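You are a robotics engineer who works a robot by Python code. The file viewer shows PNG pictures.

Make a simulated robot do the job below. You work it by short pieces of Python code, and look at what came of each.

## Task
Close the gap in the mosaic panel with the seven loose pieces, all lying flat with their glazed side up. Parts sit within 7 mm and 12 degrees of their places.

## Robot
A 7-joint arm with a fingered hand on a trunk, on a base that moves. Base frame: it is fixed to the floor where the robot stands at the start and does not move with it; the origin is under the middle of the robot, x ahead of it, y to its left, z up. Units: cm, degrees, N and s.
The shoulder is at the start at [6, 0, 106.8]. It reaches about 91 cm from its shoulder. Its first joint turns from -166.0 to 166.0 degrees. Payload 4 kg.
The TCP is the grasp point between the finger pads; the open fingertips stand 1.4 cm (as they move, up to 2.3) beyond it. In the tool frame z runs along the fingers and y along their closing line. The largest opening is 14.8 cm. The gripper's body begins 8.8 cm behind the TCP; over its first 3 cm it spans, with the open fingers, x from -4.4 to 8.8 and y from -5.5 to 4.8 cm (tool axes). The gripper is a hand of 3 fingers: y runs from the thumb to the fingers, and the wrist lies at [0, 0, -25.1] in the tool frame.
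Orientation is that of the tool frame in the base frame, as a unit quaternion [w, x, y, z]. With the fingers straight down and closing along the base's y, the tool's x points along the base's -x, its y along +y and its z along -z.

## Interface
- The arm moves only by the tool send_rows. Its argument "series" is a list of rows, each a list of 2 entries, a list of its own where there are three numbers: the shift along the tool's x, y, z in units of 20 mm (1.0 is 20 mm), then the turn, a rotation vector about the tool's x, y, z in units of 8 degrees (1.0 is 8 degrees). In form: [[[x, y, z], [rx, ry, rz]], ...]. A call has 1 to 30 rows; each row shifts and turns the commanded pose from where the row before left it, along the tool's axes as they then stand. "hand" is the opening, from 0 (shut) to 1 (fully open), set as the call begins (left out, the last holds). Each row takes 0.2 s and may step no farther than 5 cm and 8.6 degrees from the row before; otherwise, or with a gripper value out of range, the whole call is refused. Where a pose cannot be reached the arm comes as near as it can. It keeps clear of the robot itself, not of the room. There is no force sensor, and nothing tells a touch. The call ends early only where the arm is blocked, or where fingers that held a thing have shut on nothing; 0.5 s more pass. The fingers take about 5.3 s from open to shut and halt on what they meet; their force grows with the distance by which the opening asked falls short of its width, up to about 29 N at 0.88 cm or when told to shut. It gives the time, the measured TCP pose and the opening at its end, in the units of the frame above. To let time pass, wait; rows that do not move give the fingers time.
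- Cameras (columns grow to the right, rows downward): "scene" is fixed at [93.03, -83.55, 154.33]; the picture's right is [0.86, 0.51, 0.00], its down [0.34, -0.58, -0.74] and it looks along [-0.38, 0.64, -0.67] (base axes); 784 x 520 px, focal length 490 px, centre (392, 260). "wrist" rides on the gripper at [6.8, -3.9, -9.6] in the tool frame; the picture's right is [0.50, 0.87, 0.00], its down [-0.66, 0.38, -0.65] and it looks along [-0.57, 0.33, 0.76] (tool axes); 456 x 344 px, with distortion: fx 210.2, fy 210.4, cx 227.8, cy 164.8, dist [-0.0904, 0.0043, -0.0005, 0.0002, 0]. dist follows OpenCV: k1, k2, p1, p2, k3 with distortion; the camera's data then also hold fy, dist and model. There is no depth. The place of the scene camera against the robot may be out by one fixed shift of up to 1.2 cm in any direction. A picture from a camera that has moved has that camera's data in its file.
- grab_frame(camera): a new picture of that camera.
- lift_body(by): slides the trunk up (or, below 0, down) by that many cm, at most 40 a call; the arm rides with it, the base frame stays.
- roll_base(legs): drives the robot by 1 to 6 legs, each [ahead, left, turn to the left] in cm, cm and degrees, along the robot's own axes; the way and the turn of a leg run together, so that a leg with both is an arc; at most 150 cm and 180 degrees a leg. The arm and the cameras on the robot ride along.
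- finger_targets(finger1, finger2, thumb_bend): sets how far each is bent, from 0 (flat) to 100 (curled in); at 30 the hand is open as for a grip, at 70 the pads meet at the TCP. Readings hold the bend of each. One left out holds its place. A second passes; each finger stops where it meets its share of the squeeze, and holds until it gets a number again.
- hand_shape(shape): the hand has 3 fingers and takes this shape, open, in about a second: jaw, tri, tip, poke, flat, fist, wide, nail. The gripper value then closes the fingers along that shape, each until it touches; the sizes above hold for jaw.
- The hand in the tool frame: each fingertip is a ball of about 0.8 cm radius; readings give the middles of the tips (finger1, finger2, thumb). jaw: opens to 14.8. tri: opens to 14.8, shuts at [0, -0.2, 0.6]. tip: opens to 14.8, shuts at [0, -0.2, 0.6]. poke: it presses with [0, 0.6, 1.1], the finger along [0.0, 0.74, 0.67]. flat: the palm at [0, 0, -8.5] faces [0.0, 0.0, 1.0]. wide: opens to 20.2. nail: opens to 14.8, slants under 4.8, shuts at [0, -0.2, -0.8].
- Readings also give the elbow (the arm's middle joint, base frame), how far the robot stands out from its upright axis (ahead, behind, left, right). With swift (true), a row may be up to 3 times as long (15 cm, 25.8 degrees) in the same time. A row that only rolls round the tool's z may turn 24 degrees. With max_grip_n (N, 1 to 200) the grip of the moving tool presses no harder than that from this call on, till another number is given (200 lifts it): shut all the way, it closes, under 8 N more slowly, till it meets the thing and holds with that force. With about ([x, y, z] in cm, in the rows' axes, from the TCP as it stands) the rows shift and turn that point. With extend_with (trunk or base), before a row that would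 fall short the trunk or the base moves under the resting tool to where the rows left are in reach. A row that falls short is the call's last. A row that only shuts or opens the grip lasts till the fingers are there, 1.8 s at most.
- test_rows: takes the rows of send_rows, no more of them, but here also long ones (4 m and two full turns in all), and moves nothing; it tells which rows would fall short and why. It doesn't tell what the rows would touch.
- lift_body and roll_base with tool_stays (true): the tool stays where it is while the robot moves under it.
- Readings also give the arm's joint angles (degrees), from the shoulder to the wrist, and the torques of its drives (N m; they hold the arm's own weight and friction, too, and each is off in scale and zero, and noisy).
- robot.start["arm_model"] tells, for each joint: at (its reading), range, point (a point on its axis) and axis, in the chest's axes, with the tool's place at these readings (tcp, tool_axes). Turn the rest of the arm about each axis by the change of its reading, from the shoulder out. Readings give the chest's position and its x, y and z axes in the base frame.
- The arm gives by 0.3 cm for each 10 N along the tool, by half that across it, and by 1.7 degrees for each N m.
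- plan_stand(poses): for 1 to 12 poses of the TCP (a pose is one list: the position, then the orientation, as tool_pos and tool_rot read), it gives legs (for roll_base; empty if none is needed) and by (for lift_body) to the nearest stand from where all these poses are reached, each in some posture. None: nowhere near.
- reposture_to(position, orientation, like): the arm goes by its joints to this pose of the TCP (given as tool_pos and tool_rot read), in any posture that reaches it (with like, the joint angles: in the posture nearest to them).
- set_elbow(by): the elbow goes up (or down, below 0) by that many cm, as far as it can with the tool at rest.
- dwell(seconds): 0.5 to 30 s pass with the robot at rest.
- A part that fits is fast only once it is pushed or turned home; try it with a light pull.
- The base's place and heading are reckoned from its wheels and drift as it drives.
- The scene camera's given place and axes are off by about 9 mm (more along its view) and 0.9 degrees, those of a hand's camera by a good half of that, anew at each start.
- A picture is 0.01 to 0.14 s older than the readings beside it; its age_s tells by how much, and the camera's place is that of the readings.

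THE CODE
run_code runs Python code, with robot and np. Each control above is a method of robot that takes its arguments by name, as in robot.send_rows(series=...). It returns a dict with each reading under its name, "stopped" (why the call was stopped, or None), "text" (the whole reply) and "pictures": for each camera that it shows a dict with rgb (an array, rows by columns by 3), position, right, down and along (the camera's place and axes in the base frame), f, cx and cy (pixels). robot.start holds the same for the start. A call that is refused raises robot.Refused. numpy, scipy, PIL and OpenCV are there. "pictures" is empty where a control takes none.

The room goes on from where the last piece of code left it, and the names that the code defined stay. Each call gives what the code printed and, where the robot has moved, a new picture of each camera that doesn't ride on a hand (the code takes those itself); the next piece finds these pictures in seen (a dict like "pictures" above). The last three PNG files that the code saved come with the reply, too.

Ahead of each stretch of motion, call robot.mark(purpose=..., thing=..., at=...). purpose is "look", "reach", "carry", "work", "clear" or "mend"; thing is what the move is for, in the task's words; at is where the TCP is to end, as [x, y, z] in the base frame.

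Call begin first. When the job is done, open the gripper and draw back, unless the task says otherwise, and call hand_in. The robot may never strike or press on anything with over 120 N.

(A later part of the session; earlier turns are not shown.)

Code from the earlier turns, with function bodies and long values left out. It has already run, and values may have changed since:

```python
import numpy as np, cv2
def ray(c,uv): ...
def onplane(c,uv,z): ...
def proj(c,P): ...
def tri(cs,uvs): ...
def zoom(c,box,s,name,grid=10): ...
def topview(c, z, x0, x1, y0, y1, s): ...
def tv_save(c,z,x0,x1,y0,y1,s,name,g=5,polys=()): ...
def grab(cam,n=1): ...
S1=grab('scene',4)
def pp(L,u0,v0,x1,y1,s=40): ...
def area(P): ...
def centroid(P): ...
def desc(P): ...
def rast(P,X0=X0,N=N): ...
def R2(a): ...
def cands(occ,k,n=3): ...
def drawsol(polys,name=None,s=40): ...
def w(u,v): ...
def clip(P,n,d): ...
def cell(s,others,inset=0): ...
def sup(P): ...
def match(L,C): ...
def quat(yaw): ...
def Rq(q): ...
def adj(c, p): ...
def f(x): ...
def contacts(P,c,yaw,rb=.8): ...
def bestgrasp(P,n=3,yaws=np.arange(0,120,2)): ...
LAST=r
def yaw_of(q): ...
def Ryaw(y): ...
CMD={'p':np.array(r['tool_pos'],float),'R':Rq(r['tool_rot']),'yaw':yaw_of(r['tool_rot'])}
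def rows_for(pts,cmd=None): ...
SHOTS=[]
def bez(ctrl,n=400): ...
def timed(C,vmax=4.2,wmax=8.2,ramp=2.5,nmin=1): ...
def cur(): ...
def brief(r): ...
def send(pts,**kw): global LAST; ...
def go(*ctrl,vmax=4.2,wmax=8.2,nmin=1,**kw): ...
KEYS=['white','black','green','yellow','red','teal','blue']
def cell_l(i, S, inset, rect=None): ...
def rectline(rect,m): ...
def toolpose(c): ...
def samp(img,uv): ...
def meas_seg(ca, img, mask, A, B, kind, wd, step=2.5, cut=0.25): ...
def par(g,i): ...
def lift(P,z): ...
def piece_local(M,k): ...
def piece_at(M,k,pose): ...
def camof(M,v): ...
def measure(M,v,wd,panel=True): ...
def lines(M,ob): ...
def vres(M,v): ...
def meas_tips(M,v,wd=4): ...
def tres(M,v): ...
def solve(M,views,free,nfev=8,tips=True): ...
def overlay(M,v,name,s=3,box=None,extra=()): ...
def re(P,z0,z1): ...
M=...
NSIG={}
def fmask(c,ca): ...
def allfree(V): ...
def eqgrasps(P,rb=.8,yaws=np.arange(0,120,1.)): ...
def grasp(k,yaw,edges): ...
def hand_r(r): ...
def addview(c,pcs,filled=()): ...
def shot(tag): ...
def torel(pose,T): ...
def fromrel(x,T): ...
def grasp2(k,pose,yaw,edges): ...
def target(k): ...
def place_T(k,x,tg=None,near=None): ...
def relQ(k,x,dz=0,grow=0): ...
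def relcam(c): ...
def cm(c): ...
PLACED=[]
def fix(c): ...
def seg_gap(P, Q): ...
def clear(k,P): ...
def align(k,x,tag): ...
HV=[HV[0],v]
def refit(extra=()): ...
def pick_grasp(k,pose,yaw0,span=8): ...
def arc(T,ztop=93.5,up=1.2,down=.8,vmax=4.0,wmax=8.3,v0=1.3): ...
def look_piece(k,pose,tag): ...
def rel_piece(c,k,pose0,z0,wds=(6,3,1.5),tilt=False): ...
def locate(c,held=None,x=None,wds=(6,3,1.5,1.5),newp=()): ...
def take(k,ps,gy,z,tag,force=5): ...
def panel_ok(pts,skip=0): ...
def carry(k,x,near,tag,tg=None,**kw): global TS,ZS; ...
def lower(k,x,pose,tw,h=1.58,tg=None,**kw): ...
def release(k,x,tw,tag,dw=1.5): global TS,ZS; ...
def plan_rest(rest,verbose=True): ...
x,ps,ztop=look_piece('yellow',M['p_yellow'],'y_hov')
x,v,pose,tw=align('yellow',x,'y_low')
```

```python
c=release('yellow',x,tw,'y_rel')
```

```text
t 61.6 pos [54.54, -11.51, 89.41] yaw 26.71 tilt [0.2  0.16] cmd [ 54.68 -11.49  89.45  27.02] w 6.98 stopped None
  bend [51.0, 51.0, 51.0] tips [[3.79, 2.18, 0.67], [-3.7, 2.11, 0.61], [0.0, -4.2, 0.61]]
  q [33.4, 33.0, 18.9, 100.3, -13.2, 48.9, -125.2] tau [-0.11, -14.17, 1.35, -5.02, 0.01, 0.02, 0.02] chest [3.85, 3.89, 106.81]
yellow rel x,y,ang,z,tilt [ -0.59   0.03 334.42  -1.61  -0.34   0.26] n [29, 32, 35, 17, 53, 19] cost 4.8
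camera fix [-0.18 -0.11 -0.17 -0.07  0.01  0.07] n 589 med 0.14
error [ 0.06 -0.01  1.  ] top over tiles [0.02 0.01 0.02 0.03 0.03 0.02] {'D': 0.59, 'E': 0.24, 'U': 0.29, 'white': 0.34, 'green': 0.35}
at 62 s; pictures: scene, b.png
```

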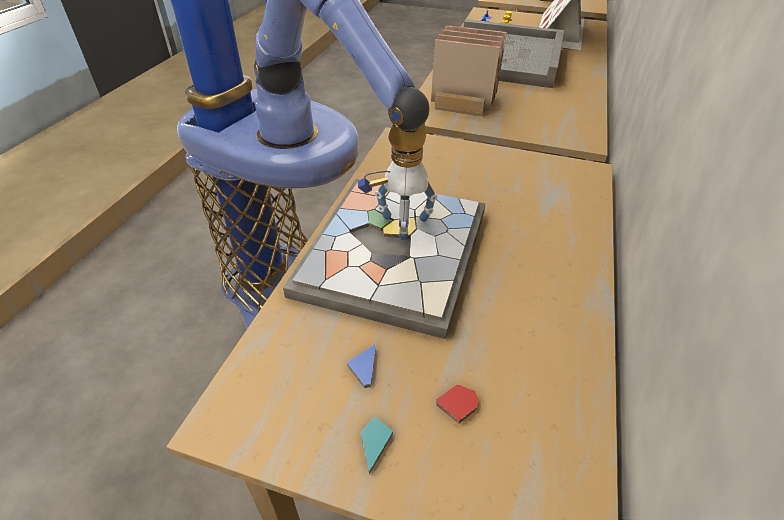

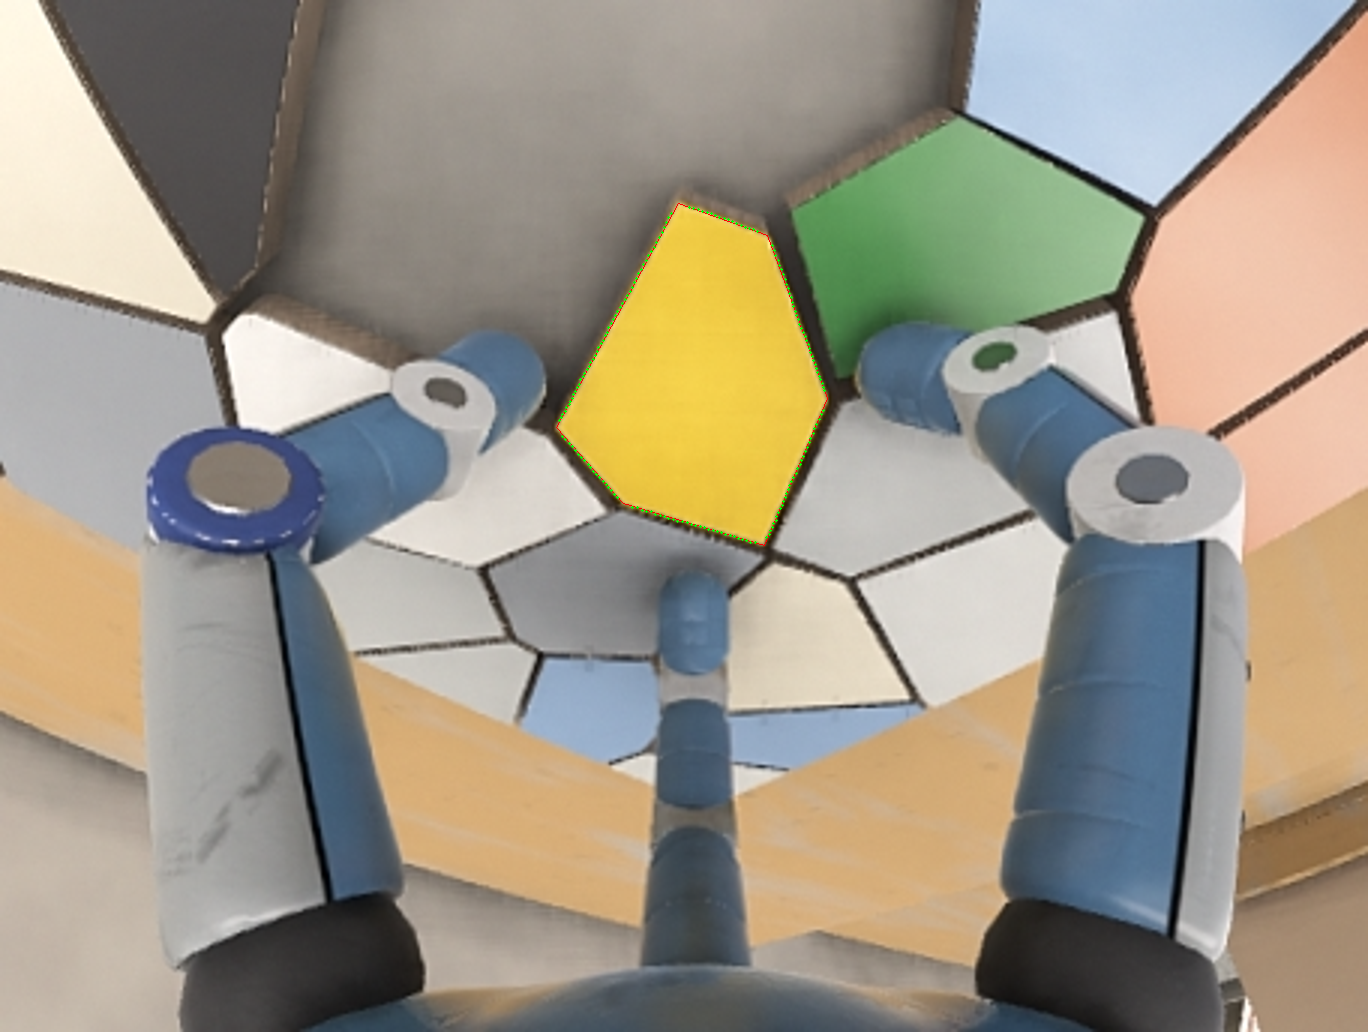

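```python
PLACED.append('yellow')
v=locate(c,newp=['yellow']); HV.append(v); refit()
Sa=adj(S1,M['sc']); Te=onplane(Sa,[(168,445),(388,128)],83.85); e=Te[0,:2]-Te[1,:2]; e/=np.linalg.norm(e); print(Te,e)
for k,y in(('red',-10),('teal',-49),('blue',-6)): pick_grasp(k,M['p_'+k],y)
gc,gr,gy=pick_grasp('red',M['p_red'],-10)
robot.mark(purpose='reach',thing='red loose piece',at=[float(gc[0]),float(gc[1]),85.6])
p0=cur()
go(p0+[0,0,3,0],[58,-11,93.5,15],[63,-10,93.5,0],vmax=2.5,hand=hand_r(gr+.8))
before=LAST
LAST=robot.roll_base(legs=[[9.0,-41,0]]); print(LAST['text'])
```

```text
camera fix [-0.17 -0.11 -0.17 -0.07  0.    0.06] n 743 med 0.15
refit [87.83 84.83] [0.153 0.152] [ 54.72 -15.92  13.11  14.46  17.95] [0.1, 0.12, 0.13, 0.12, 0.17, 0.1, 0.13, 0.14, 0.15, 0.12, 0.12] {'white': [0.09, 0.09, -2.07], 'black': [0.02, -0.03, 0.0], 'green': [-0.06, -0.22, -1.56], 'yellow': [0.06, 0.01, 0.92]}
[[ 48.24626398 -70.30135594  83.85      ]
 [ 25.53596052  29.93985985  83.85      ]] [ 0.22095688 -0.97528358]
red grasp yaw -9.0 [ 82.28 -41.77] r 3.54 [[-17.8, 10.5, 4.2], [0.7, 0.6, 1.7], [0.0, 4.0, 2.0]]
teal grasp yaw -49.0 [ 73.83 -53.23] r 2.99 [[21.5, -21.5, -3.7], [1.0, 2.7, 0.7], [0.0, 3.0, 2.0]]
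blue grasp yaw -7.0 [ 65.07 -43.97] r 2.78 [[-17.5, -3.4, 16.5], [2.6, 3.4, 2.5], [1.0, 4.0, 2.0]]
red grasp yaw -9.0 [ 82.28 -41.77] r 3.54 [[-17.8, 10.5, 4.2], [0.7, 0.6, 1.7], [0.0, 4.0, 2.0]]
t 63.5 pos [62.79, -9.95, 93.67] yaw -0.11 tilt [-0.23 -0.23] cmd [ 63.  -10.   93.5   0. ] w 7.15 stopped None
  bend [51.0, 51.0, 50.0] tips [[3.66, 2.24, 0.66], [-3.72, 2.18, 0.62], [-0.08, -4.22, 0.62]]
  q [22.9, 40.5, 13.2, 77.3, -9.8, 63.4, -98.2] tau [-0.6, -16.57, 0.94, -6.19, 0.09, 0.1, 0.08] chest [3.85, 3.89, 106.81]
time_s: 66.1
tool_pos: [71.59, -50.56, 93.59]
tool_rot: [-0.001, 0.004, 1.0, -0.001]
width: 7.15
shape: jaw
bend: [51.0, 51.0, 50.0]
fingertips: [[3.66, 2.24, 0.66], [-3.72, 2.18, 0.62], [-0.08, -4.22, 0.62]]
joint angles: [22.9, 40.5, 13.3, 77.3, -9.8, 63.4, -98.2]
joint torques: [-0.43, -16.93, 0.66, -5.62, -0.07, -0.05, 0.1]
elbow: [41.67, -45.07, 130.54]
trunk travel left (down, up): [-50.3, 8.7]
robot x, y, heading: [12.8, -36.27, -0.3]
stands out: [66.0, 33.2, 32.1, 30.8]
chest position: [12.59, -36.27, 106.82]
chest axes: [[1.0, -0.0057, 0.0], [0.0057, 1.0, -0.0005], [0.0, 0.0005, 1.0]]
at 66 s; pictures: scene
```

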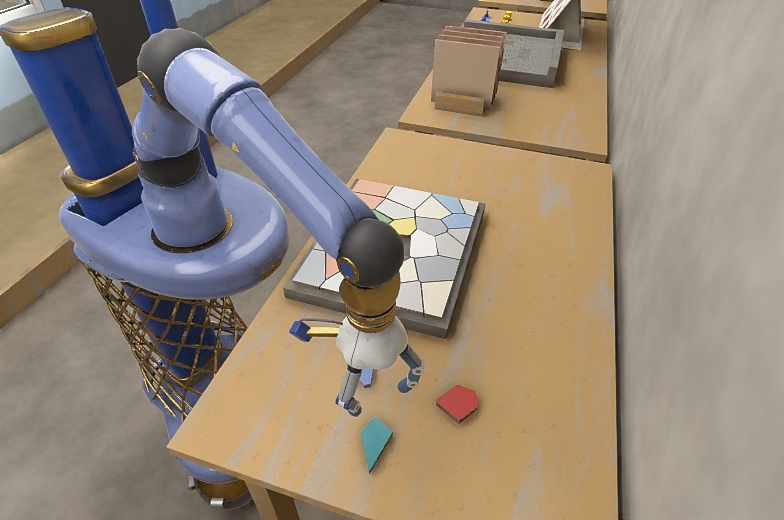

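```python
dh=-np.degrees(0.0057-0.0002)
CMD['p']=np.r_[np.array(LAST['chest position'][:2])+R2(dh)@(CMD['p'][:2]-before['chest position'][:2]),CMD['p'][2]]; CMD['yaw']+=dh; CMD['R']=Ryaw(CMD['yaw']); print(cur())
c=shot('ride'); right={k:('p_'+k,1) for k in KEYS[4:]}
v=addview(c,right); NSIG['n_ride']=np.array([1,1,1,.7,.7,.7])
overlay(M,v,'b.png')
for wd in (10,6,3,1.5,1.5):
    measure(M,v,wd); solve(M,[v],['n_ride'],nfev=10)
print(M['n_ride'].round(2),np.median(np.abs(vres(M,v))))
overlay(M,v,'a.png')
def drift(v,c):
    ca=camof(M,v); cn=adj(c,M['wc']); Rw=cm(ca)@cm(cn).T; a=np.degrees(np.arctan2(Rw[1,0],Rw[0,0]))
    return np.r_[ca['position'][:2]-R2(a)@cn['position'][:2],ca['position'][2]-cn['position'][2],a]
print(drift(v,c),camof(M,v)['position']-adj(c,M['wc'])['position'])
```

```text
[ 71.66271074 -50.48511327  93.5         -0.31512679]
[-0.35  0.13  0.03  0.16  0.1  -0.16] 0.15463457404219735
[ 0.09630099 -0.45563782  0.06366477  0.18409069] [ 0.271168   -0.24788023  0.06366477]
at 66 s; pictures: b.png, a.png
```

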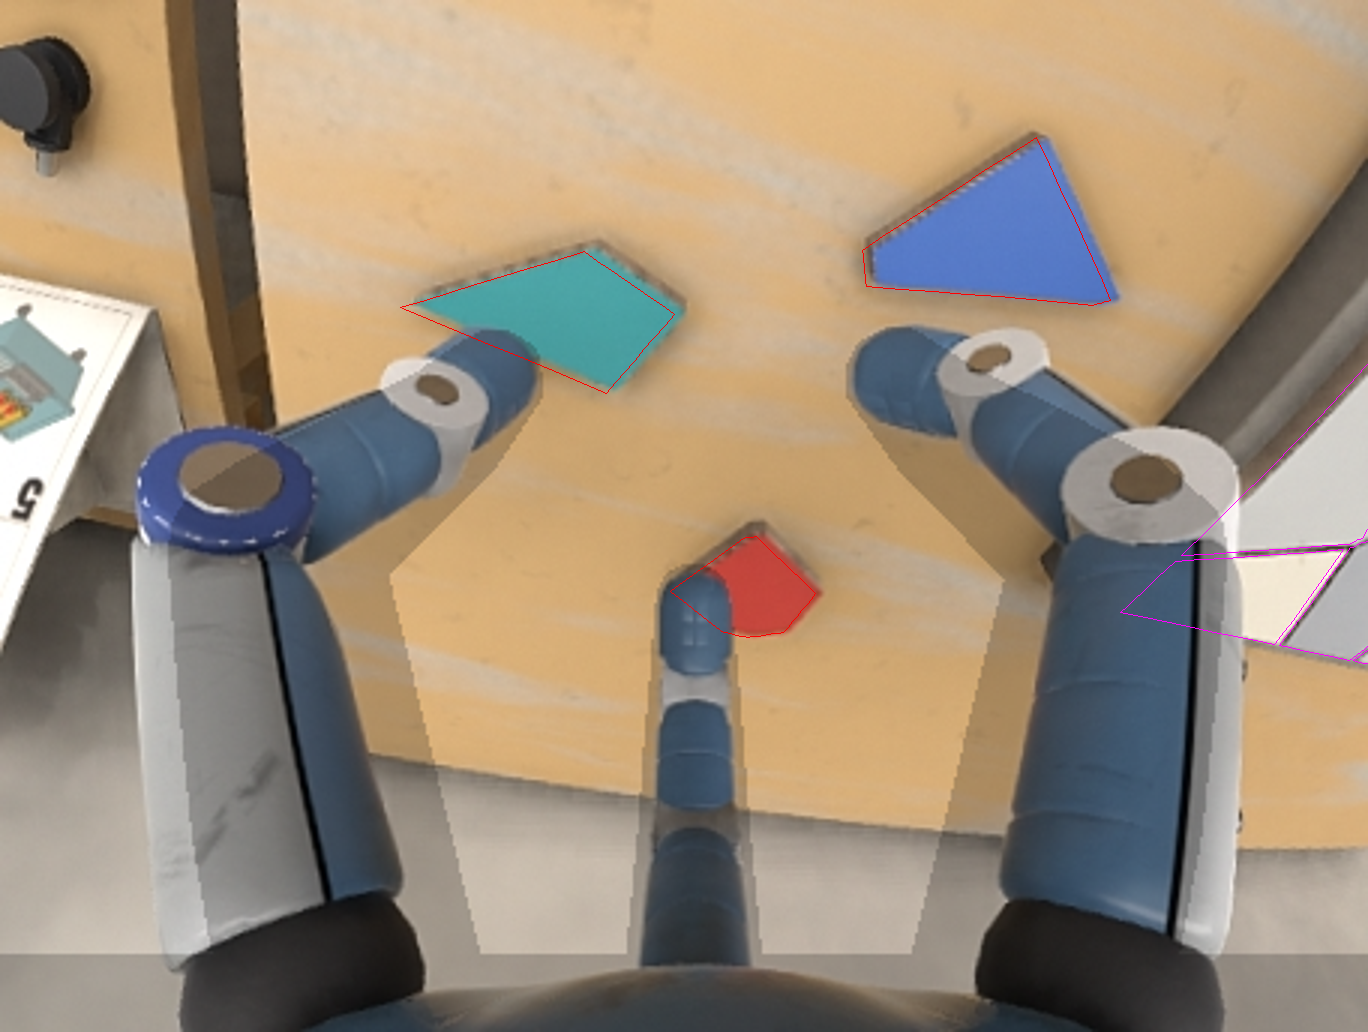

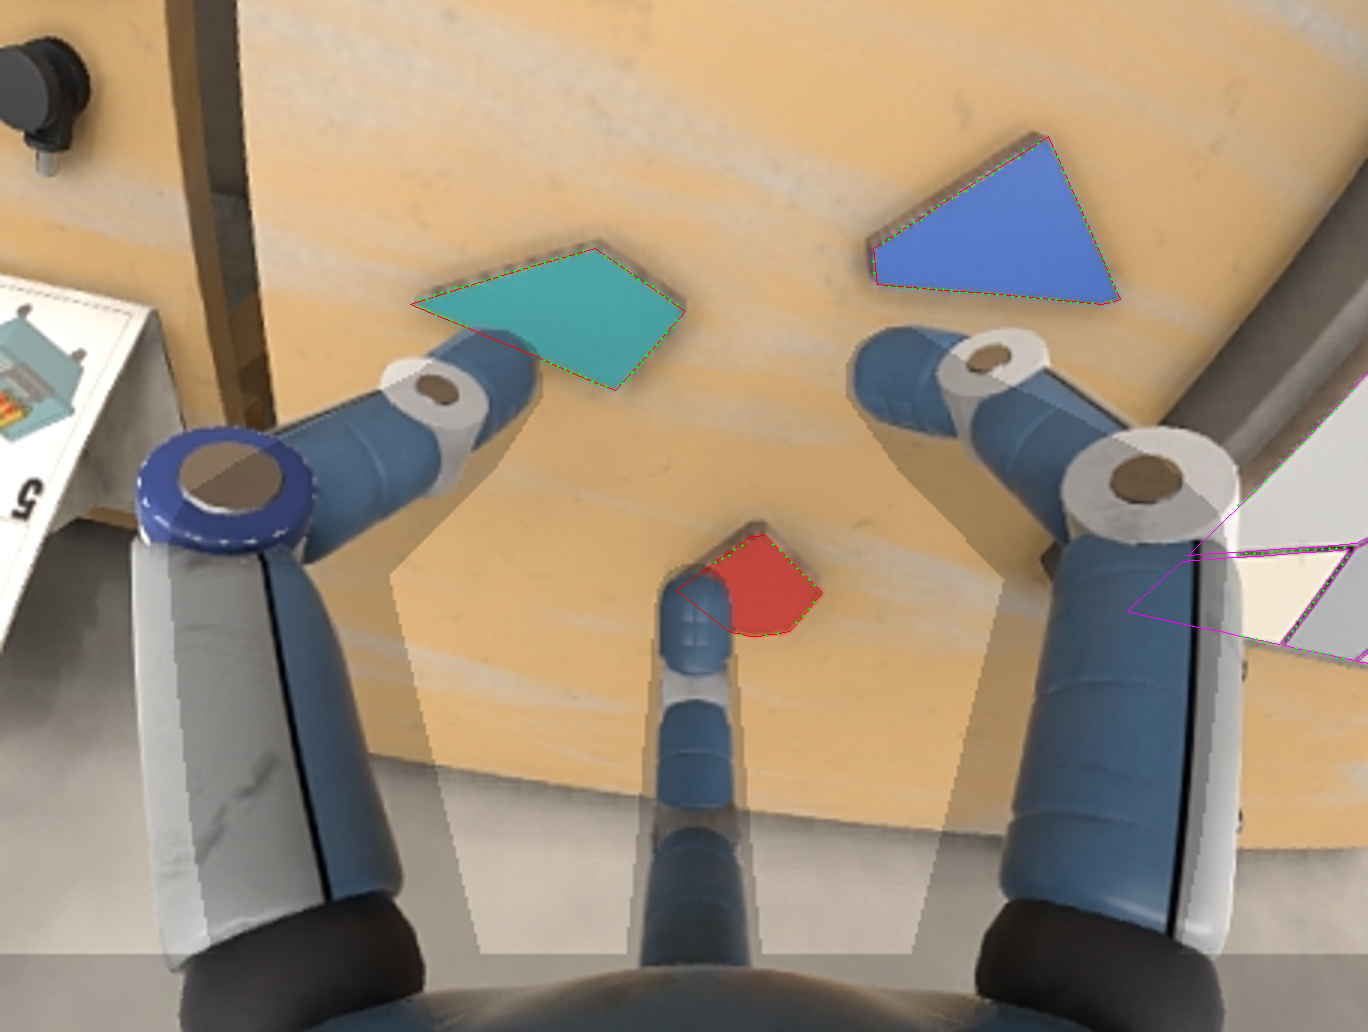

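```python
v['moved']=True; HV.append(v); refit(); OFF=drift(v,c); OFF[2]=0; print(OFF)
def tocmd(pose): return np.r_[R2(-OFF[3])@(pose[:2]-OFF[:2]),pose[2]-OFF[3]]
pe=tocmd(M['p_red']); gc,gr,gy=pick_grasp('red',pe,-9,span=3)
robot.mark(purpose='reach',thing='red loose piece',at=[float(gc[0]),float(gc[1]),85.6])
pts=timed(bez([cur(),[gc[0],gc[1],91.5,gy],[gc[0],gc[1],87.3,gy]]),vmax=3); tx=robot.test_rows(series=rows_for(pts))['text']; print(tx); assert tx.startswith('every')
send(pts); ZS,TS=.3,3
x,ps,ztop=look_piece('red',pe,'r_hov')
```

```text
refit [87.83 84.82] [0.153 0.151] [ 54.72 -15.91  13.11  14.46  17.95] [0.1, 0.12, 0.13, 0.12, 0.17, 0.1, 0.14, 0.15, 0.16, 0.12, 0.13, 0.13] {'white': [0.09, 0.09, -2.09], 'black': [0.02, -0.03, 0.0], 'green': [-0.06, -0.21, -1.56], 'yellow': [0.06, 0.02, 0.94]}
[ 0.06705486 -0.48749011  0.          0.19827366]
red grasp yaw -11.0 [ 82.07 -41.53] r 3.54 [[-18.6, 9.8, 3.4], [0.6, 0.6, 1.8], [0.0, 4.0, 2.0]]
every row is in reach
fingertips at the last pose, as now bent (base frame): [[78.7, -38.8, 86.8], [86.0, -40.3, 86.8], [81.1, -45.9, 86.8]]
t 68.8 pos [81.95, -41.75, 87.44] yaw -10.91 tilt [-0.22  0.14] cmd [ 82.07 -41.53  87.3  -11.  ] w 7.15 stopped None
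  bend [51.0, 51.0, 50.0] tips [[3.66, 2.24, 0.66], [-3.72, 2.18, 0.62], [-0.08, -4.22, 0.62]]
  q [8.5, 63.5, 10.6, 44.4, -9.9, 73.0, -80.2] tau [-0.5, -21.05, 0.9, -6.41, 0.05, 0.11, 0.02] chest [12.61, -36.27, 106.82]
red rel x,y,ang,z,tilt [ 0.    0.45 16.99 -2.54  0.   -0.  ] n [41, 2, 38, 29, 7, 11, 20] cost 14.9
pose [ 82.16 -41.09   5.99] expected [ 81.92 -41.4    5.9 ] top 84.76
at 69 s; pictures: scene, a.png
```

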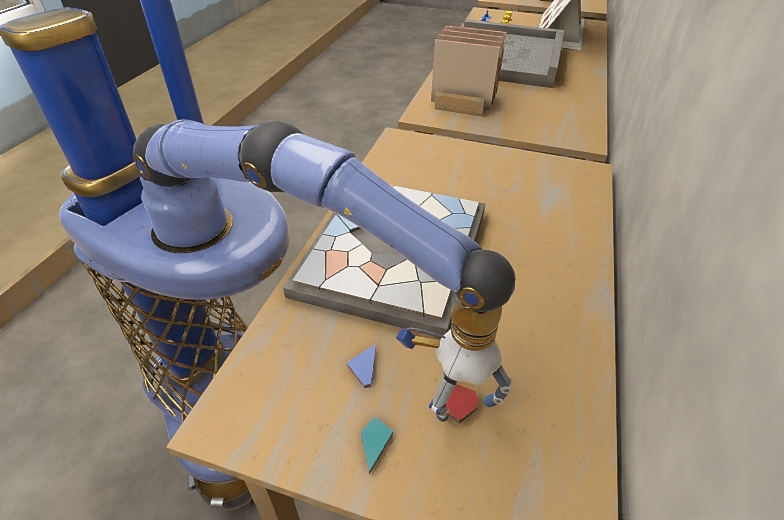

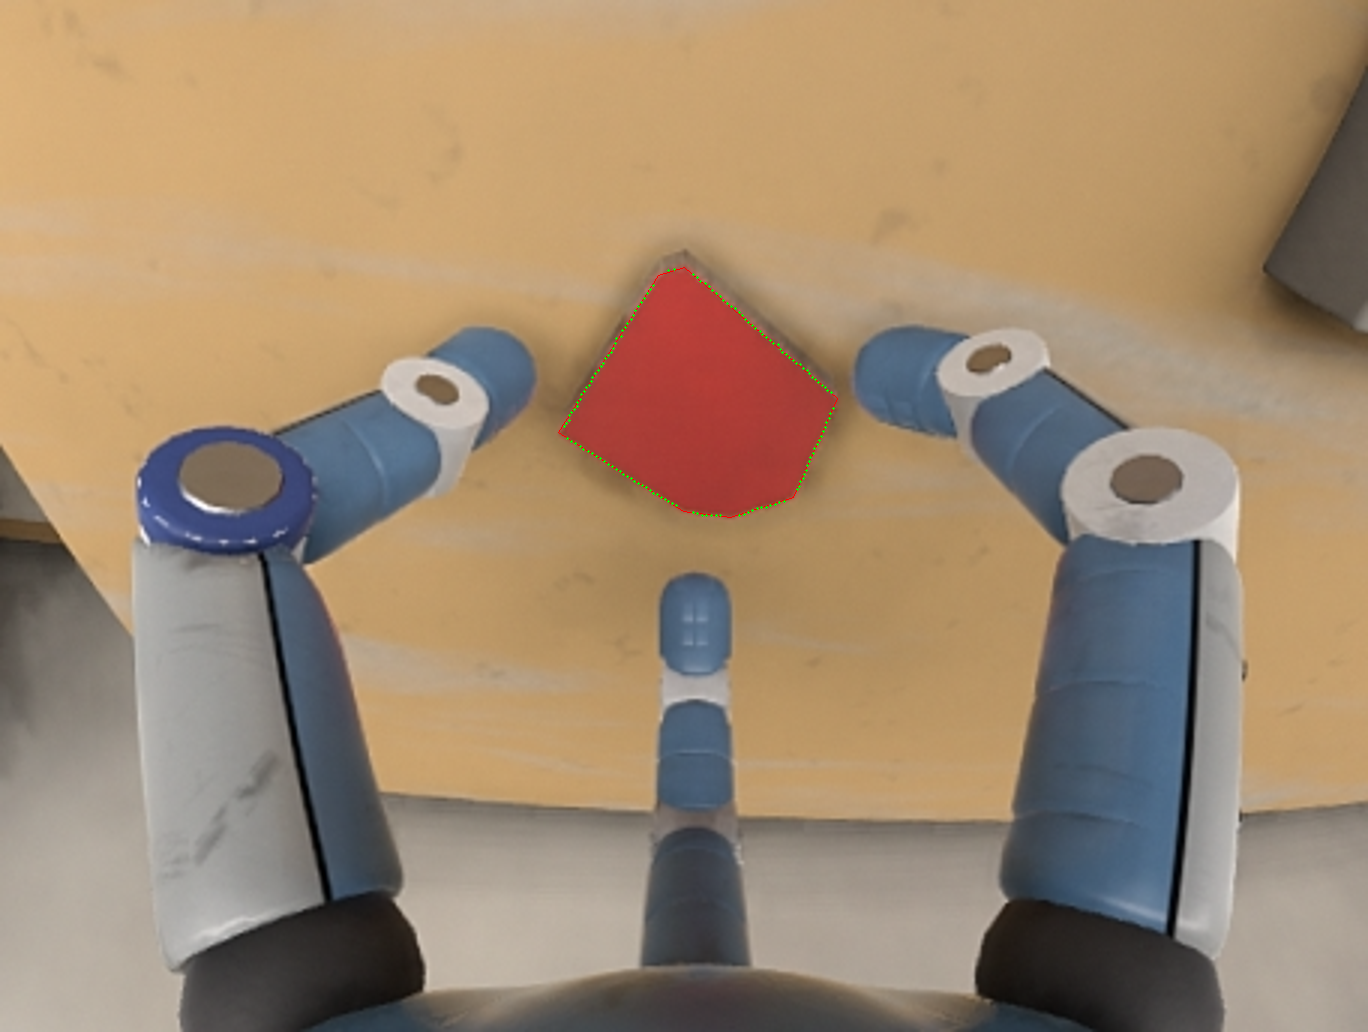

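```python
x=take('red',.8*ps+.2*pe,-10,85.54,'r_grip',force=5)
TG=plan_rest(['red','teal','blue'])
```

```text
red grasp yaw -11.0 [ 82.26 -41.28] r 3.54 [[-18.7, 9.7, 3.3], [0.6, 0.6, 1.8], [0.0, 4.0, 2.0]]
t 69.9 pos [82.12, -41.59, 85.49] yaw -10.91 tilt [-0.22  0.14] cmd [ 82.26 -41.28  85.54 -11.  ] w 7.15 stopped None
  bend [51.0, 51.0, 50.0] tips [[3.66, 2.24, 0.66], [-3.72, 2.18, 0.62], [-0.08, -4.22, 0.62]]
  q [8.1, 65.3, 10.4, 44.0, -10.0, 71.6, -79.9] tau [-0.3, -21.17, 0.85, -5.98, 0.04, -0.04, 0.09] chest [12.6, -36.27, 106.82]
red rel x,y,ang,z,tilt [-0.17  0.16 16.96 -0.77 -0.   -0.  ] n [46, 3, 41, 32, 2, 12, 22] cost 22.5
t 71.5 pos [82.12, -41.59, 85.49] yaw -10.91 tilt [-0.22  0.14] cmd [ 82.26 -41.28  85.54 -11.  ] w 5.2 stopped None
  bend [56.0, 57.0, 56.0] tips [[2.9, 1.69, 0.61], [-2.87, 1.57, 0.61], [-0.01, -3.35, 0.62]]
  q [8.2, 65.2, 10.4, 44.1, -10.0, 71.6, -79.9] tau [-0.38, -20.8, 0.89, -6.21, 0.07, 0.04, 0.03] chest [12.61, -36.27, 106.81]
red rel x,y,ang,z,tilt [-0.07  0.14 16.42 -0.75 -0.   -0.  ] n [31, 3, 17, 27, 0, 12, 16] cost 23.2
[[  3.44 -18.12   0.75   0.  ]
 [  3.66  10.27   0.56   4.  ]
 [  3.5    3.85   1.87   2.  ]] [3.36, 3.27, 3.35]
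{'red': [0.06, -0.13, -0.47], 'teal': [0.1, -0.02, -0.0], 'blue': [0.04, -0.03, -0.0]}
[('red', 'N', 0.24), ('red', 'Q', 0.19), ('red', 'R', 0.3), ('red', 'S', 0.4), ('red', 'green', 0.18), ('red', 'yellow', 0.39), ('teal', 'N', 0.33), ('teal', 'Q', 0.43), ('teal', 'black', 0.28), ('blue', 'K', 0.83), ('blue', 'white', 0.26), ('blue', 'black', 0.31), ('blue', 'yellow', 0.28), ('teal', 'red', 0.28), ('blue', 'red', 0.28), ('blue', 'teal', 0.29)]
at 72 s; pictures: scene, a.png
```

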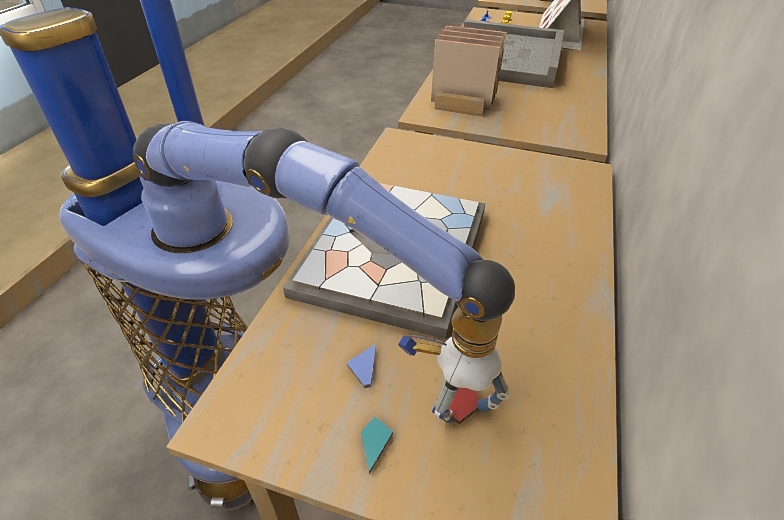

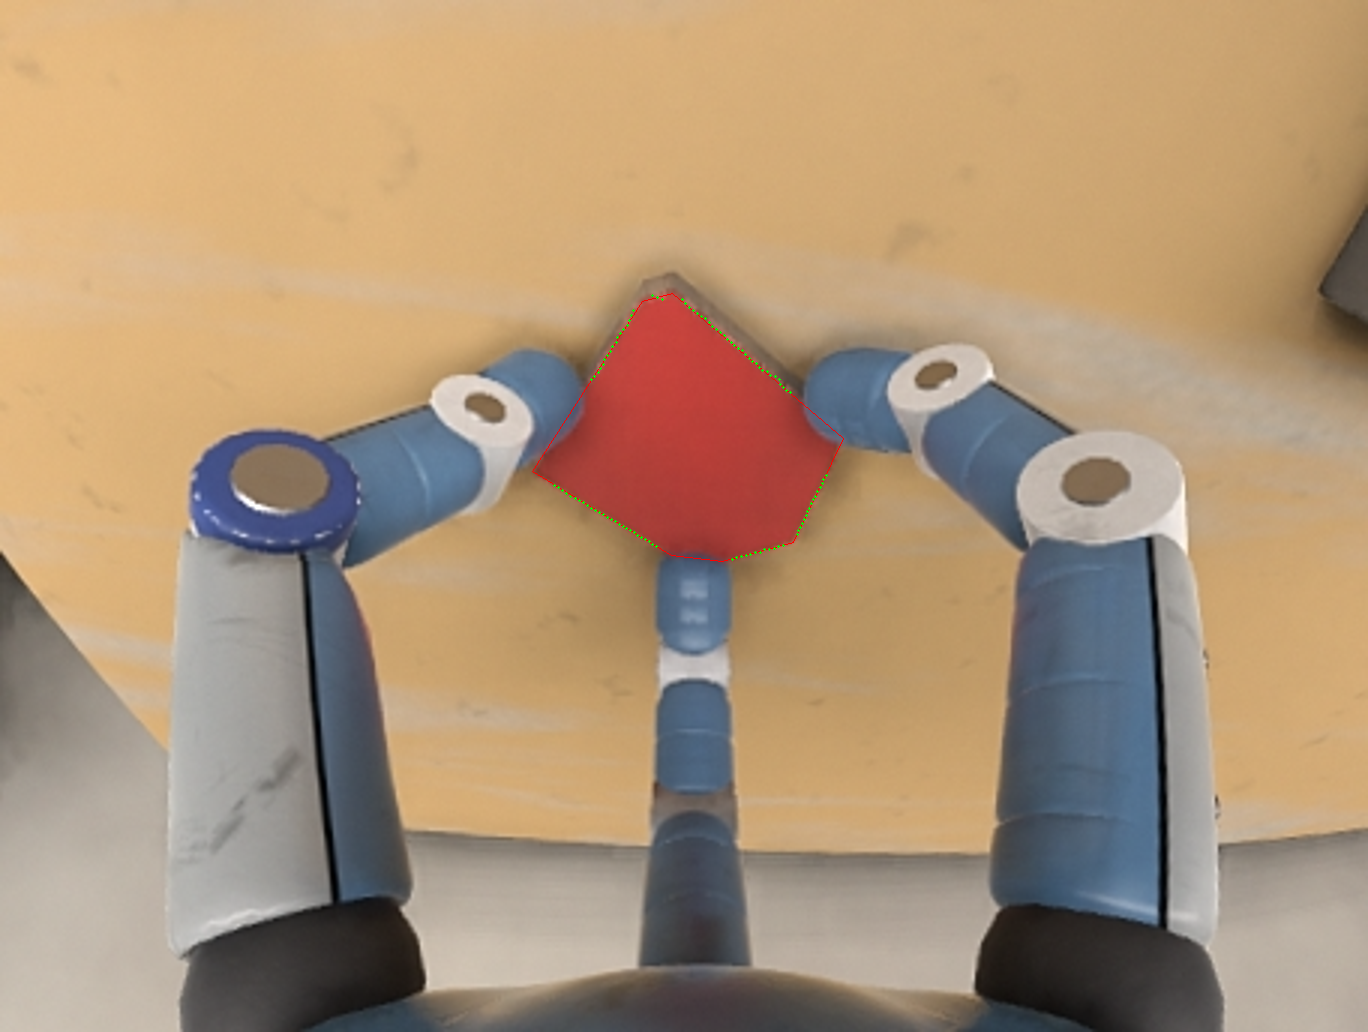

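```python
print([ (toolpose(s)[0]-s['cmd'][:3]).round(2) for s in SHOTS[-3:]])
CMD['p']=CMD['p']+[-.1,-.18,0]
x,v,pose,tw=carry('red',x,-17,'r_hov2',tg=TG['red'],up=3.6)
```

```text
[array([-0.2 , -0.36, -0.01]), array([-0.22, -0.29,  0.13]), array([-0.22, -0.29,  0.13])]
[ 49.06739781 -17.27350768  90.5        -17.08233605]
lowest near the panel 90.5 19 rows
t 75.8 pos [48.9, -17.25, 90.59] yaw -17.14 tilt [-0.11  0.02] cmd [ 49.07 -17.27  90.5  -17.08] w 5.14 stopped None
  bend [56.0, 57.0, 56.0] tips [[2.9, 1.69, 0.61], [-2.9, 1.7, 0.59], [-0.01, -3.35, 0.62]]
  q [-16.5, 16.2, 17.9, 125.1, -7.5, 39.8, -33.8] tau [0.13, -10.43, 0.8, -4.86, 0.13, 0.11, 0.0] chest [12.59, -36.26, 106.82]
red rel x,y,ang,z,tilt [-0.08  0.17 16.01 -0.76  0.22 -0.06] n [30, 3, 17, 29, 0, 12, 16] cost 18.0
camera fix [-0.   -0.02  0.07 -0.01 -0.05  0.  ] n 733 med 0.15
TCP by sight [ 49.06 -17.65  90.45] over tiles 2.63 piece error [-0.07 -0.17 -0.87] top over tiles [1.88 1.87 1.86 1.86 1.87 1.87 1.88]
clearance {'N': 0.37, 'Q': 0.09, 'R': 0.16, 'S': 0.28, 'green': 0.23, 'yellow': 0.51}
at 76 s; pictures: scene, a.png
```

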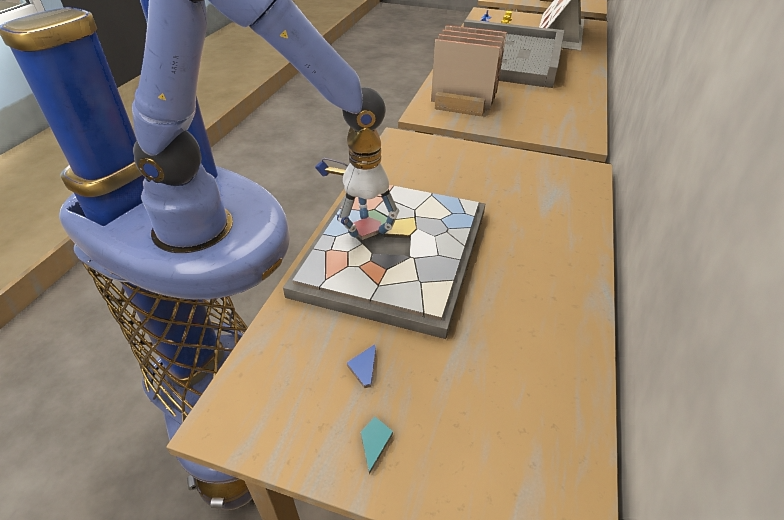

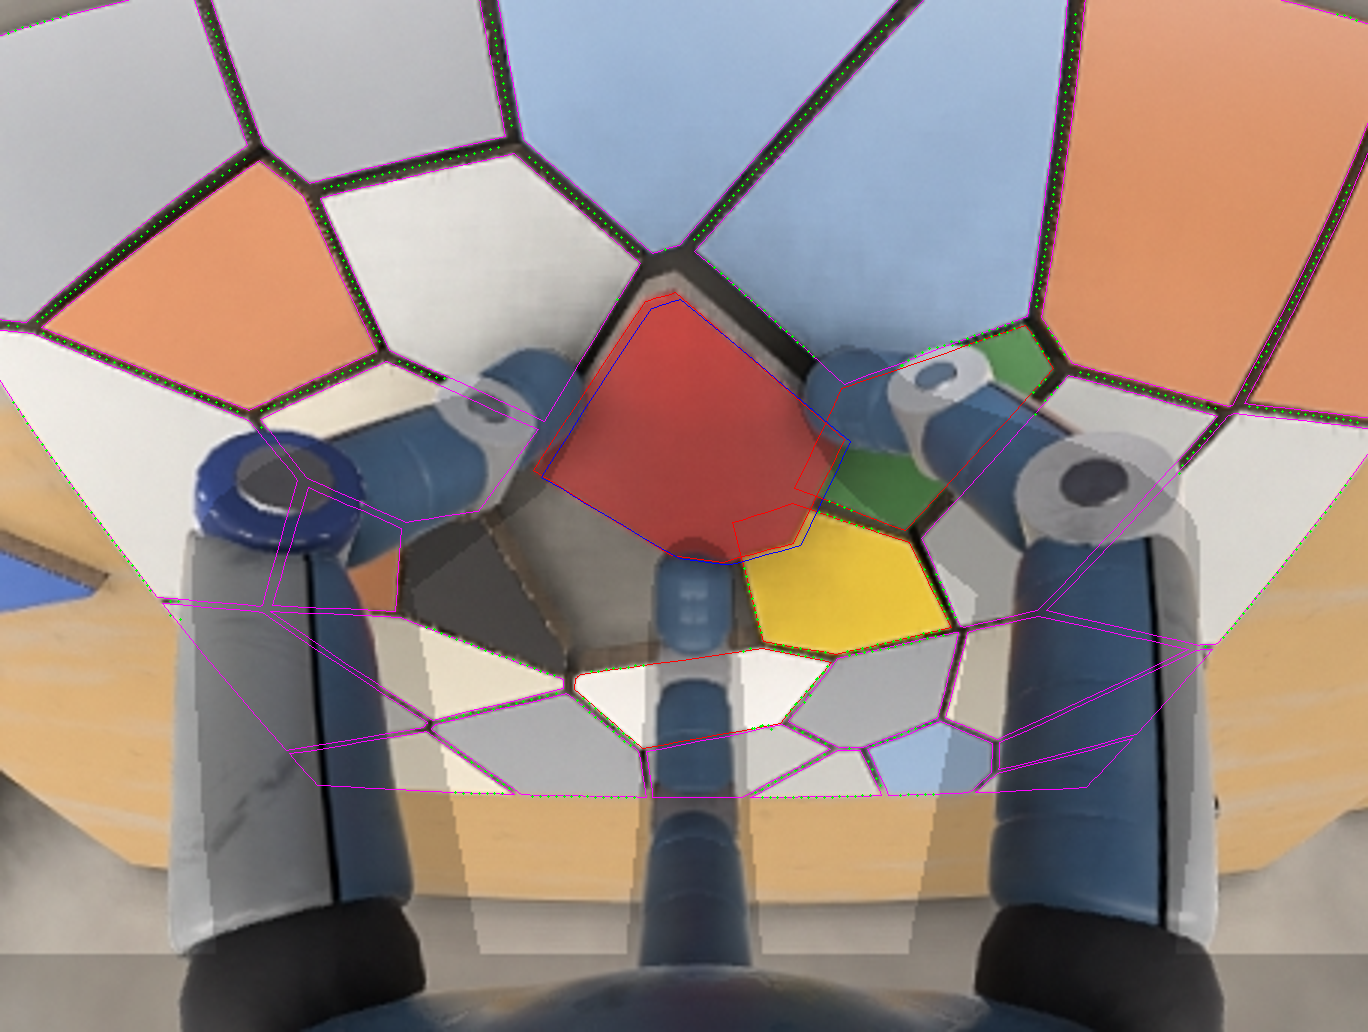

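```python
v['moved']=True; HV.append(v); refit(); TG=plan_rest(['red','teal','blue'])
x,v,pose,tw=align('red',x,'r_hov3')
def lower(k,x,pose,tw,h=1.58,tg=None,**kw):
    tg=target(k) if tg is None else tg
    me=(np.array(LAST['tool_pos'])+toolpose(SHOTS[-1])[0])/2-cur()[:3]-[-.07,-.03,.05]
    da=tg[2]-pose[2]; tcp=tg[:2]+R2(da)@(tw[:2]-pose[:2]); d=.85*R2(-OFF[3])@(tcp-tw[:2])+.4*me[:2]
    T=cur()+np.r_[d,h-(tw[2]-M['z'][0])+.3*me[2],da]; print('residual',me.round(2),'step',(T-cur()).round(2))
    return go(T,nmin=3,**kw)
lower('red',x,pose,tw,h=1.57,tg=TG['red']+[-.02,0,0],max_grip_n=3.5)
x,v,pose,tw=align('red',x,'r_low')
```

```text
refit [87.82 84.81] [0.154 0.149] [ 54.71 -15.9   13.12  14.46  17.95] [0.1, 0.12, 0.13, 0.12, 0.17, 0.11, 0.14, 0.14, 0.16, 0.11, 0.13, 0.13, 0.12] {'white': [0.08, 0.09, -2.05], 'black': [0.02, -0.03, 0.0], 'green': [-0.06, -0.21, -1.57], 'yellow': [0.05, 0.02, 1.09]}
{'red': [0.06, -0.13, -0.48], 'teal': [0.1, -0.02, -0.0], 'blue': [0.04, -0.03, -0.0]}
[('red', 'N', 0.24), ('red', 'Q', 0.19), ('red', 'R', 0.3), ('red', 'S', 0.4), ('red', 'green', 0.18), ('red', 'yellow', 0.39), ('teal', 'N', 0.33), ('teal', 'Q', 0.42), ('teal', 'black', 0.28), ('blue', 'K', 0.84), ('blue', 'white', 0.26), ('blue', 'black', 0.3), ('blue', 'yellow', 0.28), ('teal', 'red', 0.28), ('blue', 'red', 0.28), ('blue', 'teal', 0.29)]
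red rel x,y,ang,z,tilt [-0.07  0.16 16.06 -0.75  0.22 -0.02] n [30, 3, 17, 29, 0, 12, 16] cost 19.3
camera fix [ 0.01 -0.02  0.08 -0.01 -0.05  0.  ] n 733 med 0.12
TCP by sight [ 49.06 -17.64  90.44] over tiles 2.62 piece error [-0.07 -0.16 -0.81] top over tiles [1.88 1.87 1.87 1.86 1.87 1.87 1.88]
clearance {'N': 0.36, 'Q': 0.1, 'R': 0.16, 'S': 0.28, 'green': 0.23, 'yellow': 0.51}
residual [-0.1   0.02  0.  ] step [ 0.06  0.04 -1.05  0.33]
t 76.7 pos [48.95, -17.29, 89.57] yaw -16.91 tilt [-0.23  0.03] cmd [ 49.12 -17.24  89.45 -16.75] w 5.02 stopped None
  bend [56.0, 56.0, 56.0] tips [[2.9, 1.69, 0.61], [-2.81, 1.76, 0.63], [-0.06, -3.27, 0.63]]
  q [-16.9, 17.5, 17.6, 125.3, -8.2, 38.3, -33.2] tau [-0.49, -10.56, 0.65, -4.48, 0.06, -0.02, 0.07] chest [12.6, -36.26, 106.81]
red rel x,y,ang,z,tilt [-0.12  0.16 17.06 -0.77 -0.02  0.01] n [31, 3, 16, 28, 0, 12, 15] cost 19.6
camera fix [ 0.03  0.08  0.01  0.06 -0.   -0.05] n 716 med 0.13
TCP by sight [ 49.09 -17.59  89.53] over tiles 1.71 piece error [-0.09 -0.1   0.23] top over tiles [0.94 0.95 0.94 0.93 0.92 0.93 0.93]
clearance {'N': 0.36, 'Q': 0.17, 'R': 0.18, 'S': 0.27, 'green': 0.13, 'yellow': 0.51}
at 77 s; pictures: scene, a.png
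```

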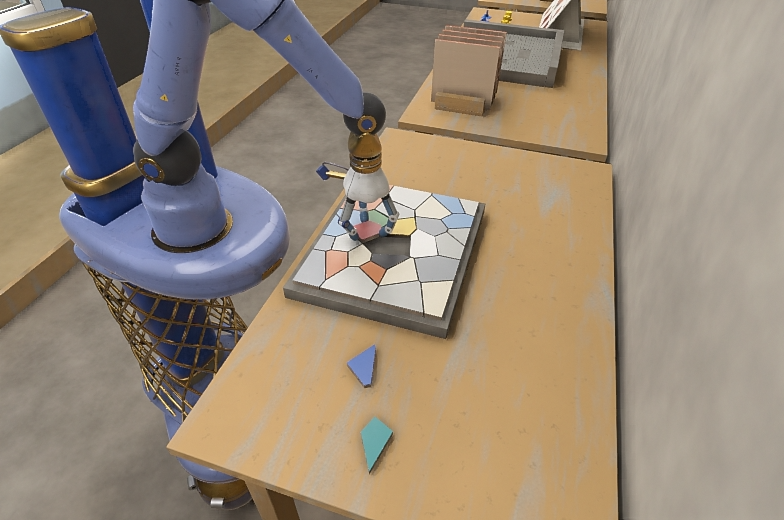

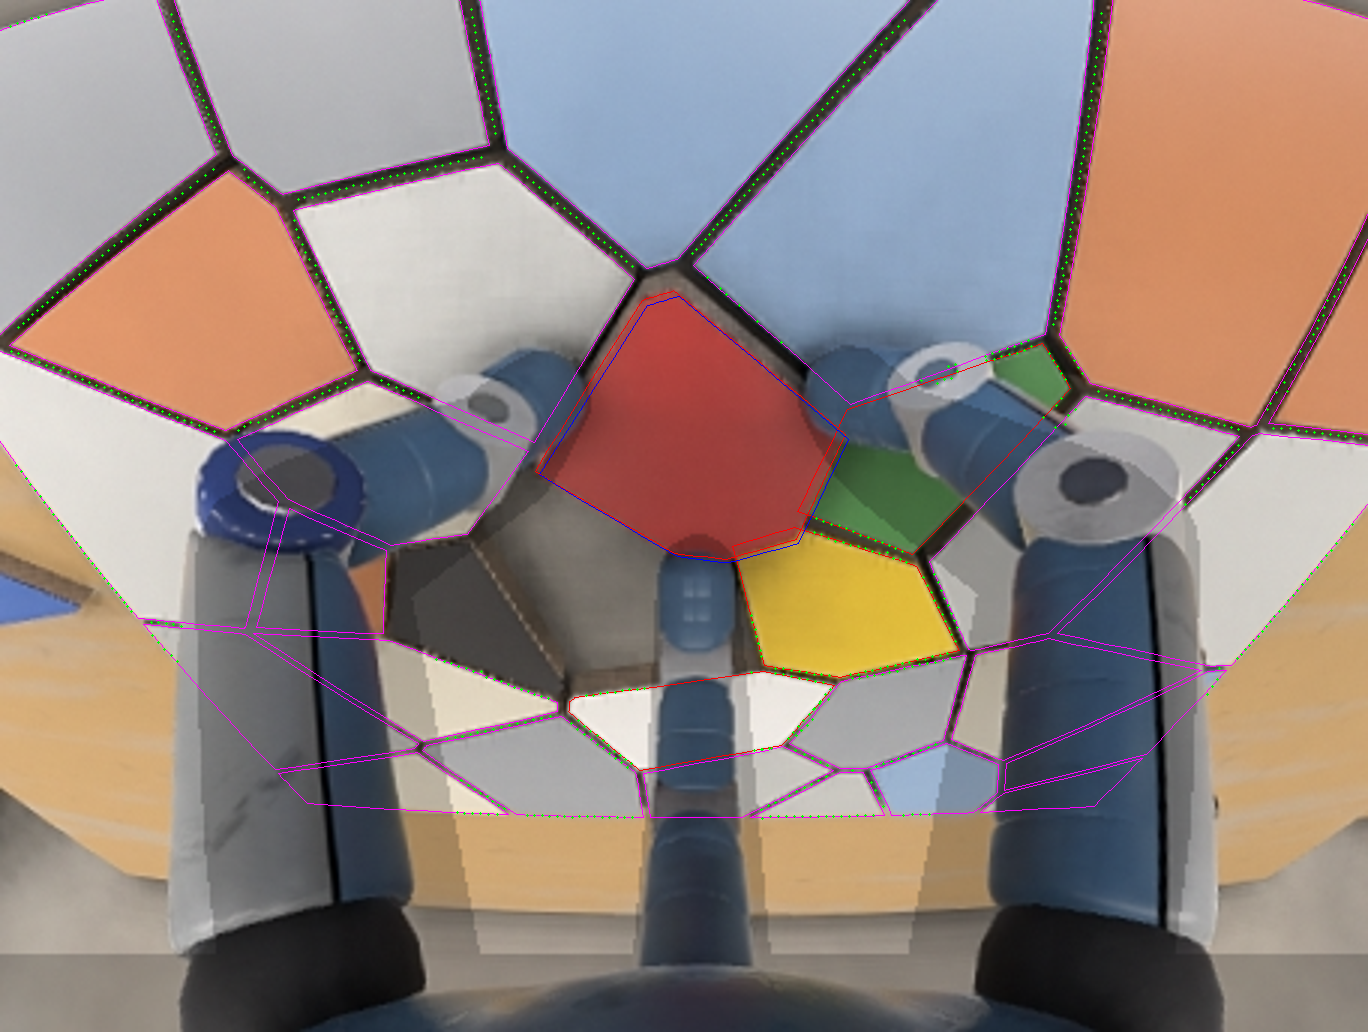

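```python
go(cur()+[.07,-.02,-.14,-.3],nmin=1)
x,v,pose,tw=align('red',x,'r_low2')
```

```text
t 77.3 pos [49.09, -17.21, 89.66] yaw -16.91 tilt [-0.23  0.03] cmd [ 49.19 -17.26  89.31 -17.05] w 5.06 stopped None
  bend [56.0, 56.0, 56.0] tips [[2.9, 1.69, 0.61], [-2.81, 1.76, 0.63], [-0.03, -3.4, 0.58]]
  q [-16.7, 17.8, 17.5, 125.2, -8.2, 38.2, -33.3] tau [0.09, -9.76, 0.62, -4.29, 0.04, -0.03, 0.0] chest [12.58, -36.26, 106.82]
red rel x,y,ang,z,tilt [-0.12  0.15 17.11 -0.76  0.08  0.23] n [31, 3, 18, 29, 0, 12, 15] cost 15.0
camera fix [-0.04 -0.13  0.    0.    0.02 -0.02] n 720 med 0.12
TCP by sight [ 49.22 -17.6   89.45] over tiles 1.63 piece error [ 0.04 -0.12  0.27] top over tiles [0.88 0.88 0.87 0.84 0.85 0.85 0.86]
clearance {'N': 0.23, 'Q': 0.19, 'R': 0.27, 'S': 0.39, 'green': 0.16, 'yellow': 0.42}
at 77 s; pictures: scene, a.png
```

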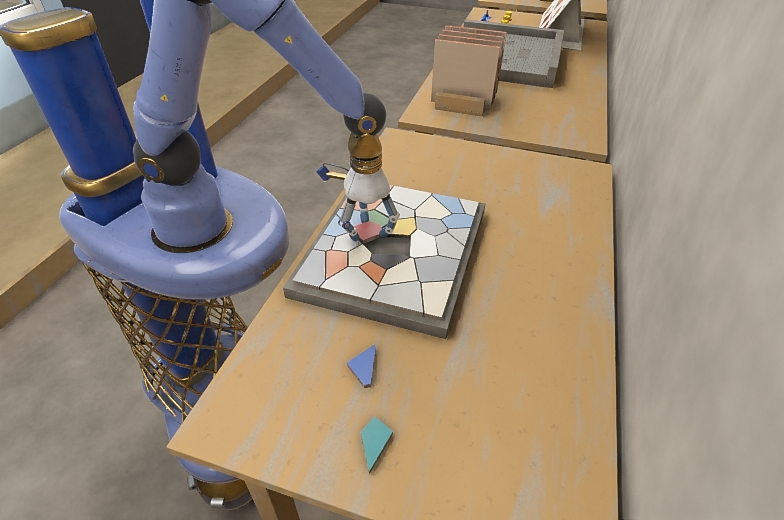

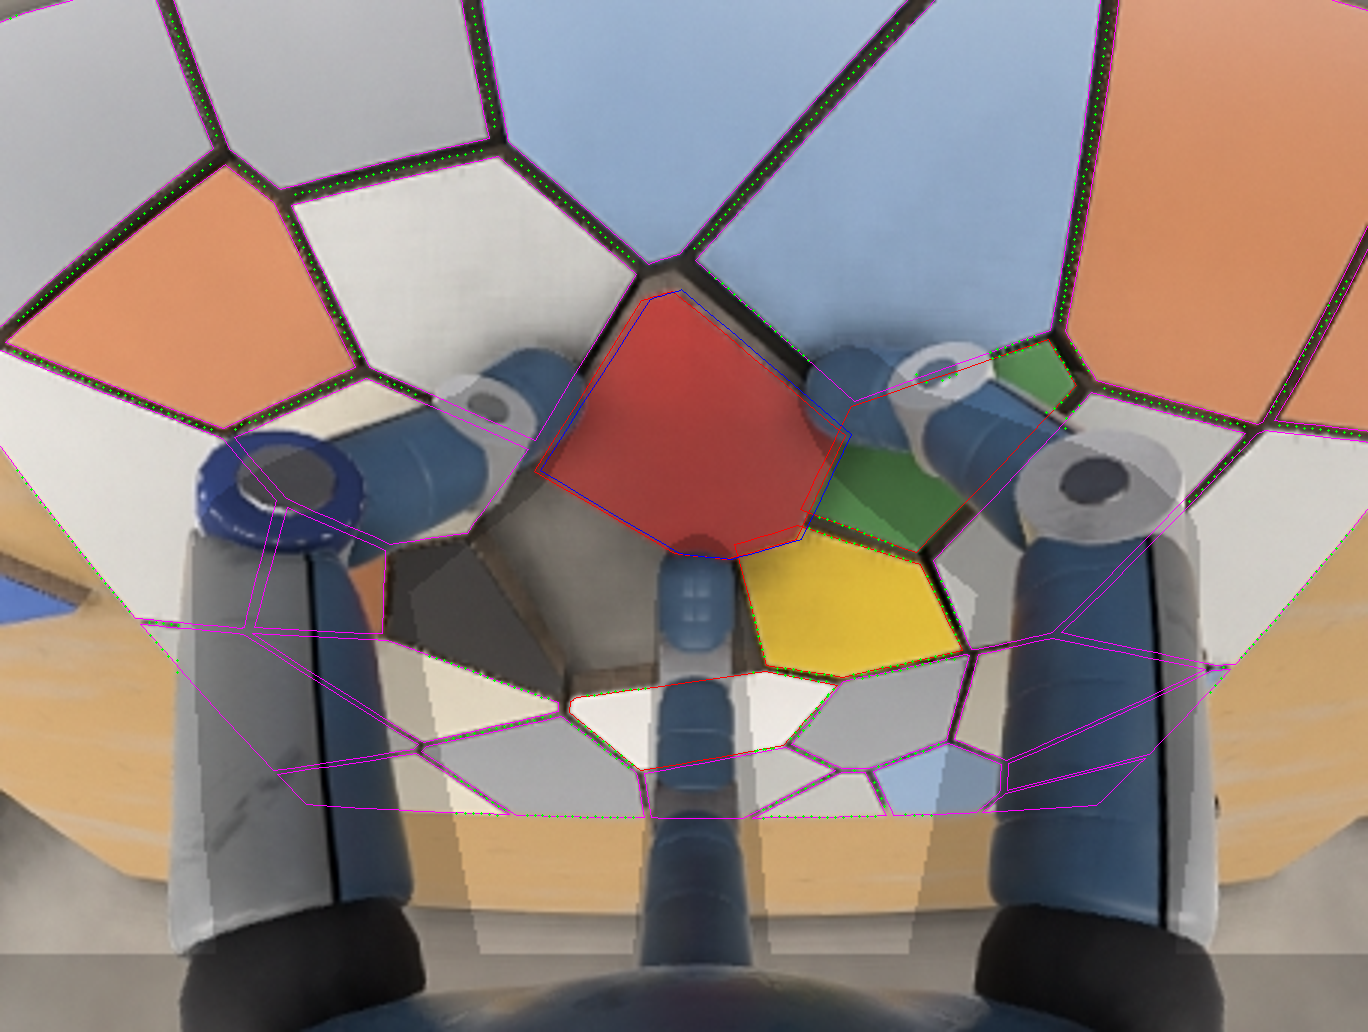

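```python
c=release('red',x,tw,'r_rel')
```

```text
t 78.6 pos [49.1, -17.22, 89.64] yaw -16.91 tilt [-0.23  0.03] cmd [ 49.19 -17.26  89.31 -17.05] w 6.63 stopped None
  bend [51.0, 52.0, 52.0] tips [[3.79, 2.16, 0.59], [-3.53, 2.14, 0.5], [-0.01, -4.12, 0.63]]
  q [-16.8, 17.8, 17.5, 125.2, -8.3, 38.2, -33.3] tau [-0.55, -9.74, 0.71, -4.45, 0.06, 0.04, 0.05] chest [12.59, -36.26, 106.81]
red rel x,y,ang,z,tilt [-0.03  0.08 16.98 -1.57 -0.47  0.21] n [44, 3, 39, 31, 7, 12, 21] cost 15.2
camera fix [-0.03 -0.14 -0.    0.01  0.02 -0.02] n 686 med 0.13
error [ 0.11 -0.23  0.14] top over tiles [0.03 0.07 0.07 0.04 0.01 0.   0.01] {'N': 0.15, 'Q': 0.12, 'R': 0.28, 'S': 0.5, 'green': 0.26, 'yellow': 0.42}
at 79 s; pictures: scene, b.png
```

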